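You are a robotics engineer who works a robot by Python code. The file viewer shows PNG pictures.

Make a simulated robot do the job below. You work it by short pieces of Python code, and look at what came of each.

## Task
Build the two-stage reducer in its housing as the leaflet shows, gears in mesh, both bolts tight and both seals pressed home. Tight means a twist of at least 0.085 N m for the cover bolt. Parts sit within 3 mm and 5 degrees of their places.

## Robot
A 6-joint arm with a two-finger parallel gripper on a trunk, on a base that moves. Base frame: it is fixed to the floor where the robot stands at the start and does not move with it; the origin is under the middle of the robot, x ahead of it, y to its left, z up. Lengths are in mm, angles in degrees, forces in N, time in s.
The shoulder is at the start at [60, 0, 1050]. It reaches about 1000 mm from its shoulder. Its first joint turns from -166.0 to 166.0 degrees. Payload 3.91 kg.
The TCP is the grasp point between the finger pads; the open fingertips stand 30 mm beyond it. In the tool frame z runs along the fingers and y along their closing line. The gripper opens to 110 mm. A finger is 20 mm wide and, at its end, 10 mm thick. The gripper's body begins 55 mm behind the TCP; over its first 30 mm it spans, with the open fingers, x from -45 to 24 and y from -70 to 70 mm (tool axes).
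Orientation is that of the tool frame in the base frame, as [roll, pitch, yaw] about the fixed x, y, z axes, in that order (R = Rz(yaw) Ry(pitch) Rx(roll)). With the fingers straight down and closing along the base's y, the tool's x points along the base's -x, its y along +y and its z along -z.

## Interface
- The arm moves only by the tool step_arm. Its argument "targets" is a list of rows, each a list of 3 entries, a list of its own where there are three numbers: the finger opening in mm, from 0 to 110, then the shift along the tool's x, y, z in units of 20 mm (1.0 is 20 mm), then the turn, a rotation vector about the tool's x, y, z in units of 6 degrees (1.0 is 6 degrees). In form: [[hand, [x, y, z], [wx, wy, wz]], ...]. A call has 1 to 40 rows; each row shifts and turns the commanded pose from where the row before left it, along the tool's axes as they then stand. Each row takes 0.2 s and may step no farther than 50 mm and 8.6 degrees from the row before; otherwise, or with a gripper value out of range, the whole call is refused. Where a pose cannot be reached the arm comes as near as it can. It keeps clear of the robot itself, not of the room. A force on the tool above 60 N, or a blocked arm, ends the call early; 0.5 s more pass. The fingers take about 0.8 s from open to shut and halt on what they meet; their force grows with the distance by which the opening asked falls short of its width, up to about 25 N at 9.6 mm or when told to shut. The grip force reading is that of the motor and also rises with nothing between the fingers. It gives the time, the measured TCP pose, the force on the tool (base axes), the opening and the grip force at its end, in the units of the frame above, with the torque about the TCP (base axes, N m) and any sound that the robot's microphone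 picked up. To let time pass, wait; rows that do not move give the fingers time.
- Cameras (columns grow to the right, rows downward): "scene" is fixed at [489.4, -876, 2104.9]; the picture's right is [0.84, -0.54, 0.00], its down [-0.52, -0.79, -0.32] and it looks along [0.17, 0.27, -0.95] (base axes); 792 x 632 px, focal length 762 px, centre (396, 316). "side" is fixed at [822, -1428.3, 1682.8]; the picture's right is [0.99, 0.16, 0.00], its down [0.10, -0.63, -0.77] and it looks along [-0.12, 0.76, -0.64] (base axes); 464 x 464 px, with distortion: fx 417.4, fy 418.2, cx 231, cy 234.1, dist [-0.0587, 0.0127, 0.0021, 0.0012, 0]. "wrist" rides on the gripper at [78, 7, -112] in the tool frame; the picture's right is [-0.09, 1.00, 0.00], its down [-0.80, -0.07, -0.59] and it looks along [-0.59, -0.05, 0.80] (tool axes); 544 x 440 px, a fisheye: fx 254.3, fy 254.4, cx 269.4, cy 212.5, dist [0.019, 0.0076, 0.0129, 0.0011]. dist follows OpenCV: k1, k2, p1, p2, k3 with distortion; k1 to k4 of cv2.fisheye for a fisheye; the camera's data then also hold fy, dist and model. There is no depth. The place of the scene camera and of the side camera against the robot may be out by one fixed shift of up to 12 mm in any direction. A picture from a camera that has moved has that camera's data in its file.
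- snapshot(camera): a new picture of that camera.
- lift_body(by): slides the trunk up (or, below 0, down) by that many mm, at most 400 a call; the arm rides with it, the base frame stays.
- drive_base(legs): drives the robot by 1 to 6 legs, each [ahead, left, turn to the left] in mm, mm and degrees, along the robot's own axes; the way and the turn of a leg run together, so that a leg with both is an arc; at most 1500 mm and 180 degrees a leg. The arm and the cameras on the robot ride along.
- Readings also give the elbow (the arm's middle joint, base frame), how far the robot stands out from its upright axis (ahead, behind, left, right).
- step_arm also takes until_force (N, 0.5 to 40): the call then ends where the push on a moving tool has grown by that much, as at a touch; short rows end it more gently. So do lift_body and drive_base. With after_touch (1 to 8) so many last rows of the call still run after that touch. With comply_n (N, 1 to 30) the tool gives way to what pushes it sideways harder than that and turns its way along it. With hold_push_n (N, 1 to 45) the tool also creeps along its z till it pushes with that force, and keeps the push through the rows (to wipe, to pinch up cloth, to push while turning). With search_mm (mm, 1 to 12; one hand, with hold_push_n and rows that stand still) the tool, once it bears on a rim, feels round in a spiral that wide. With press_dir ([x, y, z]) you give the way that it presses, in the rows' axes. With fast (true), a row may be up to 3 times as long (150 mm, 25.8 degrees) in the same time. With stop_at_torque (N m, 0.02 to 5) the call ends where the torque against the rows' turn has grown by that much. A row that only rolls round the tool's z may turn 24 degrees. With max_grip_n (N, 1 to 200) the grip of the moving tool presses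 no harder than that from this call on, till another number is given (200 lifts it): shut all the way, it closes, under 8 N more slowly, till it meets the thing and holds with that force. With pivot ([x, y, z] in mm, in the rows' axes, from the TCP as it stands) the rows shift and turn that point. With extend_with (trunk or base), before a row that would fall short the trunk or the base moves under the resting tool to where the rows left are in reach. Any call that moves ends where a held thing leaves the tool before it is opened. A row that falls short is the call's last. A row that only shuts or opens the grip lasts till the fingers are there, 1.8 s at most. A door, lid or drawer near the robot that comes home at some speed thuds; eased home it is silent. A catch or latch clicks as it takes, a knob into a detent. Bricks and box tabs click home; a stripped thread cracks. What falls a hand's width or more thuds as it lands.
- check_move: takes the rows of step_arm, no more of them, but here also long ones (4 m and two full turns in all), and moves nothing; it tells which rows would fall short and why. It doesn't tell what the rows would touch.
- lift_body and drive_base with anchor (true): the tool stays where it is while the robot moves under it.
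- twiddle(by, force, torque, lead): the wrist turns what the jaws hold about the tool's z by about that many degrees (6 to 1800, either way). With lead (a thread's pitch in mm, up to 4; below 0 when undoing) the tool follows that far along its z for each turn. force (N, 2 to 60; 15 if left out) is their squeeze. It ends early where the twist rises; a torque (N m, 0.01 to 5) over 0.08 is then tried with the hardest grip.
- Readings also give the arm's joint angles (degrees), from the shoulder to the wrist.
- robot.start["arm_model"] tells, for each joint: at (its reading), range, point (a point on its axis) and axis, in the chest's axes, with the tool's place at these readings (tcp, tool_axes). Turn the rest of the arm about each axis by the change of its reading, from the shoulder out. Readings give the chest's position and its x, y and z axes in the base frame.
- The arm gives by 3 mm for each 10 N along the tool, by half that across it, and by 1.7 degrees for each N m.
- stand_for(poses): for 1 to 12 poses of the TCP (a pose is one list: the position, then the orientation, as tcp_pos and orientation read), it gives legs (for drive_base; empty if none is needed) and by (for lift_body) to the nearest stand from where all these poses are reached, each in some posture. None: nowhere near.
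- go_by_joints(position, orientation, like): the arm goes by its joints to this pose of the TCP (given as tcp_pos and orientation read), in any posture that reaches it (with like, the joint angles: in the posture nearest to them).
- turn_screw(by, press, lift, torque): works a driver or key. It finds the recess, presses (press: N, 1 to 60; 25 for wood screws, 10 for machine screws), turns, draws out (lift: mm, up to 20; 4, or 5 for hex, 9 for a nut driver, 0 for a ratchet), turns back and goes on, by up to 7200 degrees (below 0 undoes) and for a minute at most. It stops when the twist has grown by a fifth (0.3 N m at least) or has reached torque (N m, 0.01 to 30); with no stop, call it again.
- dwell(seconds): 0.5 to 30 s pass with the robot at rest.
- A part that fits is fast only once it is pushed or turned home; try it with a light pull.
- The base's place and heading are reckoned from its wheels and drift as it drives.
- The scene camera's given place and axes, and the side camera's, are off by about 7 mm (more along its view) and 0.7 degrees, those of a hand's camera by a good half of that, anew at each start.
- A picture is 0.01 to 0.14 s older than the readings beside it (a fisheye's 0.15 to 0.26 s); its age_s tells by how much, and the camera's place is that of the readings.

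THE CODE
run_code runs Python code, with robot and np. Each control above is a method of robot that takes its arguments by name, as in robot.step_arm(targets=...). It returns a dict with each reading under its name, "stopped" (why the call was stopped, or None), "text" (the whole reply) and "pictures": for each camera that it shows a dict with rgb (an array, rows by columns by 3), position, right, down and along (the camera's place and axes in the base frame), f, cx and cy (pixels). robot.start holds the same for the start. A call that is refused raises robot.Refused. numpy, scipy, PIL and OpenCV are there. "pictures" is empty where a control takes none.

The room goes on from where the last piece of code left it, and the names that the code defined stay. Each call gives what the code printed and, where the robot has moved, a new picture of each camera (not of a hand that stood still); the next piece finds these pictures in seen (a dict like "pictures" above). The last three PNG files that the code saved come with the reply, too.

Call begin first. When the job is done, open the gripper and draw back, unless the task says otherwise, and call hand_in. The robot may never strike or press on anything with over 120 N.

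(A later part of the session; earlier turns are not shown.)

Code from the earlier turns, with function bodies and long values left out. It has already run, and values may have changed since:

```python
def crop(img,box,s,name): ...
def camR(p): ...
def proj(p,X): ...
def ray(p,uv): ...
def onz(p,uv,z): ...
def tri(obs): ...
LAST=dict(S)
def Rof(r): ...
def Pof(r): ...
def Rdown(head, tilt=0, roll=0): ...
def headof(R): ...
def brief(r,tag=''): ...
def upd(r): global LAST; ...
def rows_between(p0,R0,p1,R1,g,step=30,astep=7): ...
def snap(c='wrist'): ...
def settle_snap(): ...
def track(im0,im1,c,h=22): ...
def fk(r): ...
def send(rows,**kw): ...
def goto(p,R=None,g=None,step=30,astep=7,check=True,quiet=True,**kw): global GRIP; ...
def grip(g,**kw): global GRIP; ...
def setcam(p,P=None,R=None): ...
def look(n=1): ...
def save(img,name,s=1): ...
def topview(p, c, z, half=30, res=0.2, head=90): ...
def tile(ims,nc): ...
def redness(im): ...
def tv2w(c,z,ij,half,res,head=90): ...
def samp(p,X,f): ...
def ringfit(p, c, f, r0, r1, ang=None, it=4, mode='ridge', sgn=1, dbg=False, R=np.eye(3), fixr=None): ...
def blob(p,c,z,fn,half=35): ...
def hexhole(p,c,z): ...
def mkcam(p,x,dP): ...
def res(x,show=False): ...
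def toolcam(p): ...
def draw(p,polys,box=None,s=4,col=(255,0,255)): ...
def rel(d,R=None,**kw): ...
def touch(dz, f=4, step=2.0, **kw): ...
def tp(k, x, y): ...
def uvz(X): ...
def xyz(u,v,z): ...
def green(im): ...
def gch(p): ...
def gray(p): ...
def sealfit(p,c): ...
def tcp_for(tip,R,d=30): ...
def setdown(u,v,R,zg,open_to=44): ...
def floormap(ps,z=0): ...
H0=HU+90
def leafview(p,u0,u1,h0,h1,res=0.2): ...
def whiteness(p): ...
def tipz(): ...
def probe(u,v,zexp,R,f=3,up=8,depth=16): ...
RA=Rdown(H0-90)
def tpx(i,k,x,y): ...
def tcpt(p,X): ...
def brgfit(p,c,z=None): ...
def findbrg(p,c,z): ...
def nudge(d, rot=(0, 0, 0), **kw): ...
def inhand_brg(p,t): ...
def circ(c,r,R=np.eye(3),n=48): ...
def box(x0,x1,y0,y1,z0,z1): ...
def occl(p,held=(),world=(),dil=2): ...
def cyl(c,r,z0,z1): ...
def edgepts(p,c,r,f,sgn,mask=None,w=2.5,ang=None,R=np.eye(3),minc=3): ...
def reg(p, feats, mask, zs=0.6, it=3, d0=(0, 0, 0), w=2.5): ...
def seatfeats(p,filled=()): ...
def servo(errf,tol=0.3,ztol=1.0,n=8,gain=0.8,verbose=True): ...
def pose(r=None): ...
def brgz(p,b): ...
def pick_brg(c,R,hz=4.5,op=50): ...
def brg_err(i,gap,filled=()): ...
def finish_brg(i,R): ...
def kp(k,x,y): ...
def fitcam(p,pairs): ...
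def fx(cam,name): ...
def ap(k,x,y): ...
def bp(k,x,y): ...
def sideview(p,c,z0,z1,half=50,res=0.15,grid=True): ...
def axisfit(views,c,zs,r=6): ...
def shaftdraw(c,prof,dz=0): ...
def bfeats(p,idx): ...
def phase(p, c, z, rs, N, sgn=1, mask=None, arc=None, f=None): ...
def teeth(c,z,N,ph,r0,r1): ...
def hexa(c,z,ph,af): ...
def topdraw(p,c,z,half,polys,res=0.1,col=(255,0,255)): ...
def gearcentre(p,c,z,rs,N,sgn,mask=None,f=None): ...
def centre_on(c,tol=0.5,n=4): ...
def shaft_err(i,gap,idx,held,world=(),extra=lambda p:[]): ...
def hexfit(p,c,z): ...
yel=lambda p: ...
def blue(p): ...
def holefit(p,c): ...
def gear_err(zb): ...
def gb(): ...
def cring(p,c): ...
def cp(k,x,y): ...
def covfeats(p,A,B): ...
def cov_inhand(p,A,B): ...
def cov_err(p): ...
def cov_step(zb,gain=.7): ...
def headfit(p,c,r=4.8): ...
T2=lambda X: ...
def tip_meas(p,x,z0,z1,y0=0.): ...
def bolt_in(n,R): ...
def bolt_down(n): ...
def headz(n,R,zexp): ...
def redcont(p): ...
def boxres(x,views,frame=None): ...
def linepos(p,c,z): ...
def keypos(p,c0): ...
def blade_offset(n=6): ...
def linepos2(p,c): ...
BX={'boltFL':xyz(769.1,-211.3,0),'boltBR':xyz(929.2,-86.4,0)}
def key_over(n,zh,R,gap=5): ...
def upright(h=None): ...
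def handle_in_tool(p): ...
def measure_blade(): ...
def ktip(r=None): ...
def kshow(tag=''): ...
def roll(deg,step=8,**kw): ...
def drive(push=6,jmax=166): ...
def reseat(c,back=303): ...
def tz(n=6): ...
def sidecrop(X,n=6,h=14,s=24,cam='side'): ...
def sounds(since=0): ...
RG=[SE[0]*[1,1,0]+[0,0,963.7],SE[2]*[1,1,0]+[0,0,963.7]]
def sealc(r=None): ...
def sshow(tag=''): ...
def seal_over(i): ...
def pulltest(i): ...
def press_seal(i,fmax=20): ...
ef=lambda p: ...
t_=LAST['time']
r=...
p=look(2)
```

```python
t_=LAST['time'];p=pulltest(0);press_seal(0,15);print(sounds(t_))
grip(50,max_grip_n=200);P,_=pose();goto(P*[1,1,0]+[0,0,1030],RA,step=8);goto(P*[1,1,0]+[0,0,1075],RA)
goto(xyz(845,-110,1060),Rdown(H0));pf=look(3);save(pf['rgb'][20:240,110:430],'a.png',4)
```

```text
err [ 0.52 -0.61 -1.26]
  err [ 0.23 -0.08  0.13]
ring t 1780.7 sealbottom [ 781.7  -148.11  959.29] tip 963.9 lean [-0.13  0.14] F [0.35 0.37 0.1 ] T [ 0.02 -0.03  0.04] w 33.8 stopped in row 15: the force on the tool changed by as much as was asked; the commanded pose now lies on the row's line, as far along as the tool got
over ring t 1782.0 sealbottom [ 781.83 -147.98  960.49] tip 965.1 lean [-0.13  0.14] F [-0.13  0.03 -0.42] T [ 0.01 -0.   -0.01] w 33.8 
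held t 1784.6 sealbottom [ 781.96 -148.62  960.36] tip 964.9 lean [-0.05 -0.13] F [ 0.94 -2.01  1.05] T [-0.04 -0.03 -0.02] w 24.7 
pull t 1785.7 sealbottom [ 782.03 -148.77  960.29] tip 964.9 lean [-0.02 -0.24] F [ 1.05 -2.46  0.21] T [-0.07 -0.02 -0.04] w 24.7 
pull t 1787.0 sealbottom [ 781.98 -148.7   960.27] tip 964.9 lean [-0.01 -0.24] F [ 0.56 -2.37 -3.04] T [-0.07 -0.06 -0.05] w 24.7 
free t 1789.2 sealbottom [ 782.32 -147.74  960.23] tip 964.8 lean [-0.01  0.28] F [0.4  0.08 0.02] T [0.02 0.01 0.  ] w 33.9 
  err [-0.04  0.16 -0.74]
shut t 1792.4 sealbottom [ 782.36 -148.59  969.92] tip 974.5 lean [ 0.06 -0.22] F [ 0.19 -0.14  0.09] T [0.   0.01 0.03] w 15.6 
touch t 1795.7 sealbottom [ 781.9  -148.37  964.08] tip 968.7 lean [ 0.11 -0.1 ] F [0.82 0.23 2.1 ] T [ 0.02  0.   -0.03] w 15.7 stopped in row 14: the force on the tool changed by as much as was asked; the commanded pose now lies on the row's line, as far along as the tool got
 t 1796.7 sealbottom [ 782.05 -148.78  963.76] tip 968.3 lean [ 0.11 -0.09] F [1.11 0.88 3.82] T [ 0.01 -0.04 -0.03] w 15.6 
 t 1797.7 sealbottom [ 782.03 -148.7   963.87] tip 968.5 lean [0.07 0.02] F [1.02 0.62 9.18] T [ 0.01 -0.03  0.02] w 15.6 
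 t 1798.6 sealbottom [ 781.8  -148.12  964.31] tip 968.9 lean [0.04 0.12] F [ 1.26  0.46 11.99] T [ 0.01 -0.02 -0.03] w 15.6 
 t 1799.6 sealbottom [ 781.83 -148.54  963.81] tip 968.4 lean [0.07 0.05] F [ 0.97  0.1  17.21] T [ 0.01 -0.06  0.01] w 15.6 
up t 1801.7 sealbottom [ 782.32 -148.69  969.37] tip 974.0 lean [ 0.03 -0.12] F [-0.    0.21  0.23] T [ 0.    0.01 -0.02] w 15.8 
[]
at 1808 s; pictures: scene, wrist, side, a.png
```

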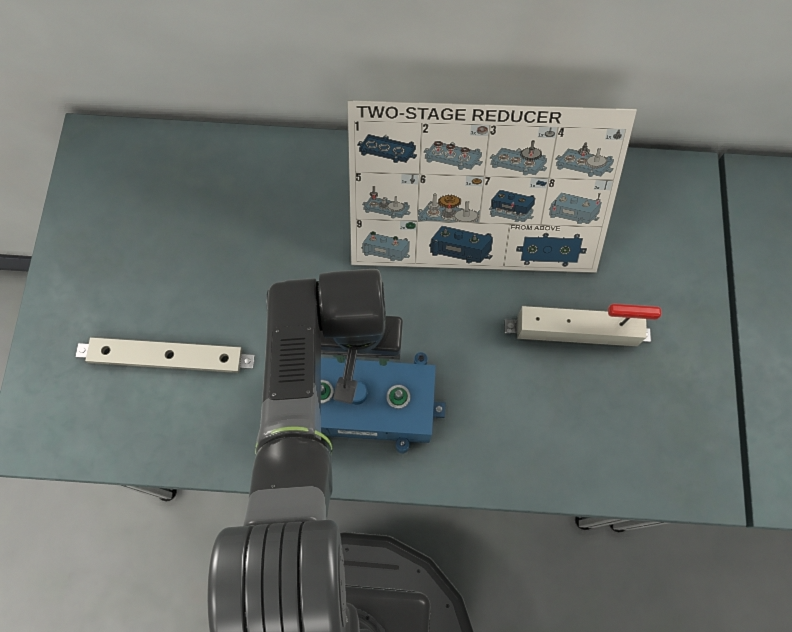

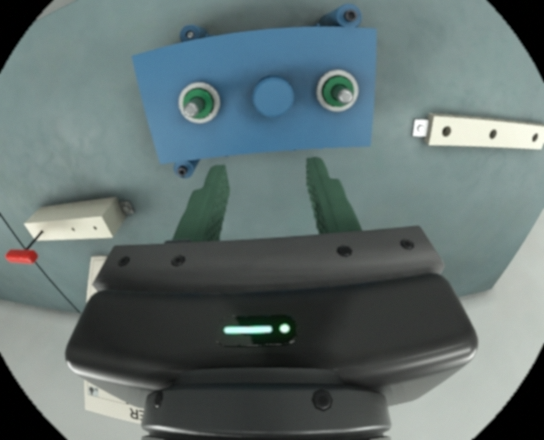

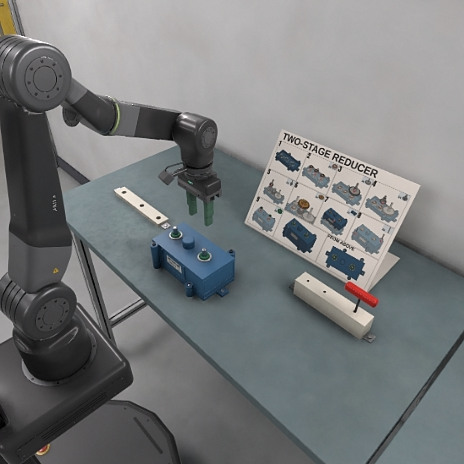

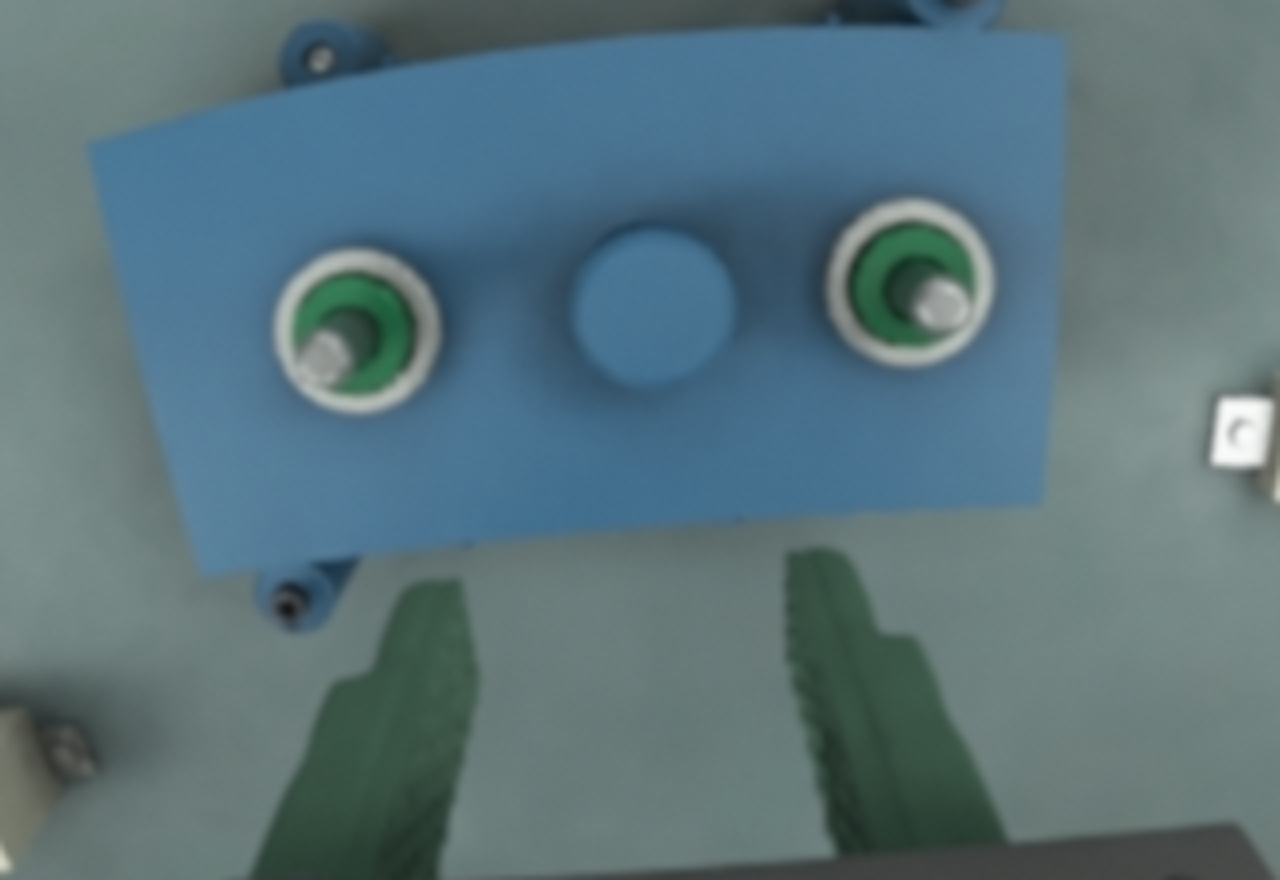

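```python
R0_=Rdown(H0);ims=[]
goto(xyz(640,-165,1070),R0_);goto(xyz(640,-165,965),R0_,step=15);q=look(4);ims.append(sideview(q,BX['boltFL'],935,985,half=28,res=0.08))
goto(xyz(640,-165,1075),R0_);goto(xyz(1045,-50,1075),R0_);goto(xyz(1045,-50,985),R0_,step=15);q=look(4);ims.append(sideview(q,BX['boltBR'],935,985,half=28,res=0.08))
save(tile(ims,2),'a.png')
goto(xyz(1045,-50,1100),R0_);goto(xyz(1050,-260,1180),R0_,g=80);brief(LAST)
now=snap('scene')['rgb'];save(tile([robot.start['pictures']['scene']['rgb'],now],2),'b.png');print(sounds(0))
```

```text
t 1823.6 p [694.9, -829.2, 1180.5] head 53.8 zax [0.1 0.1] F [0.9, -0.1, 0.3] T [0.01, -0.01, 0.01] w 79.5 g 0.0   
[(1667.4, 'heard: snap'), (1764.7, 'heard: snap')]
at 1824 s; pictures: scene, wrist, side, a.png, b.png
```

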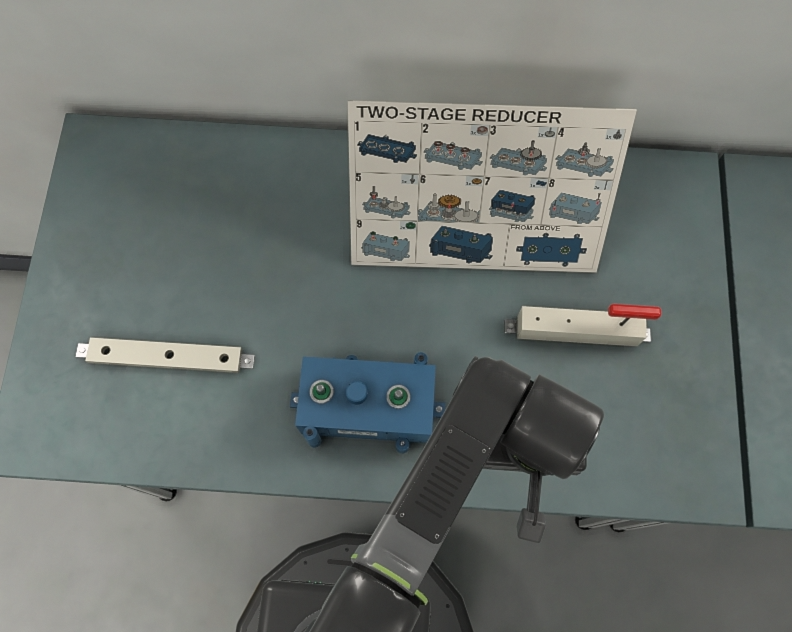

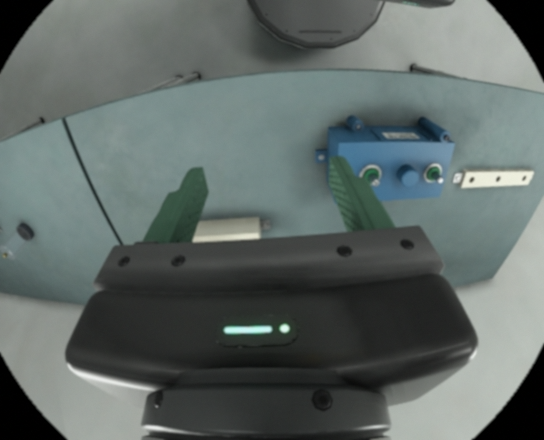

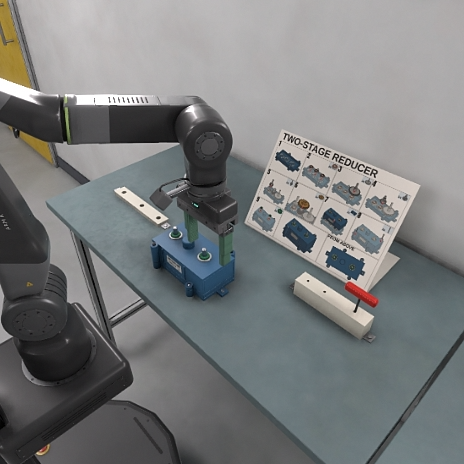

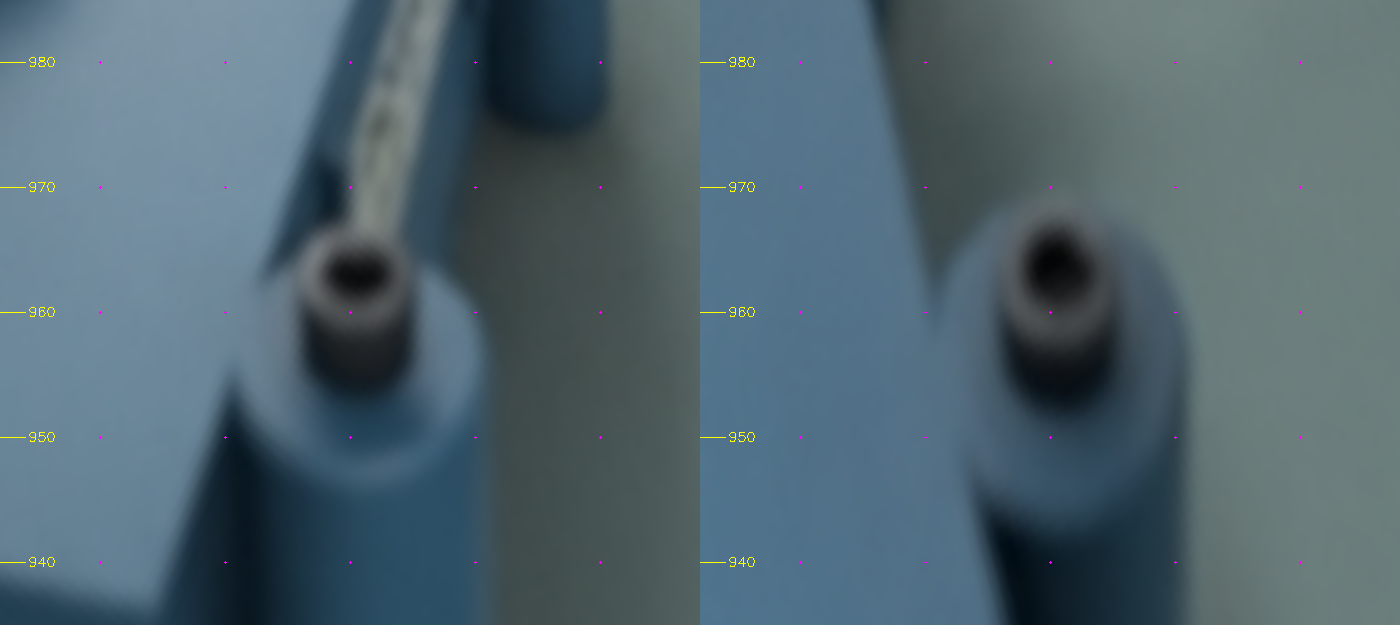

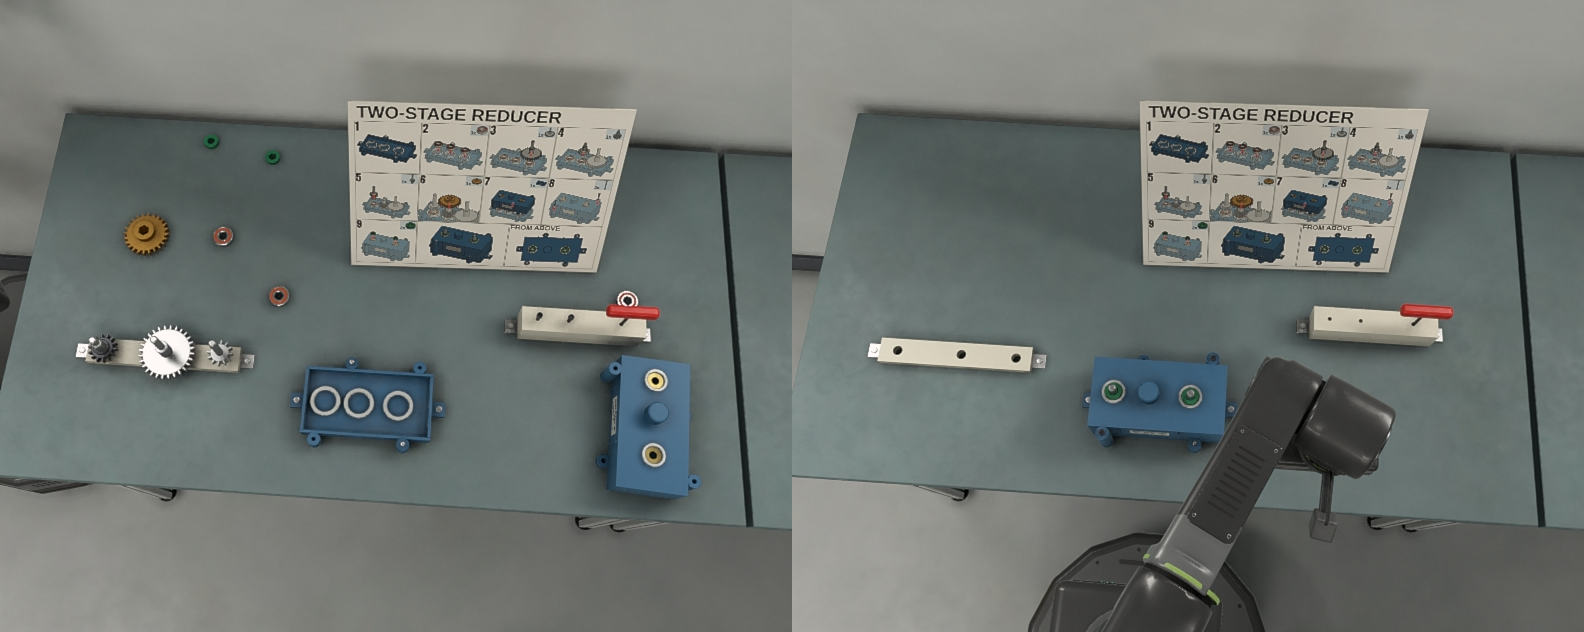

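Request:
hand_in()

```text
Handed in.
```

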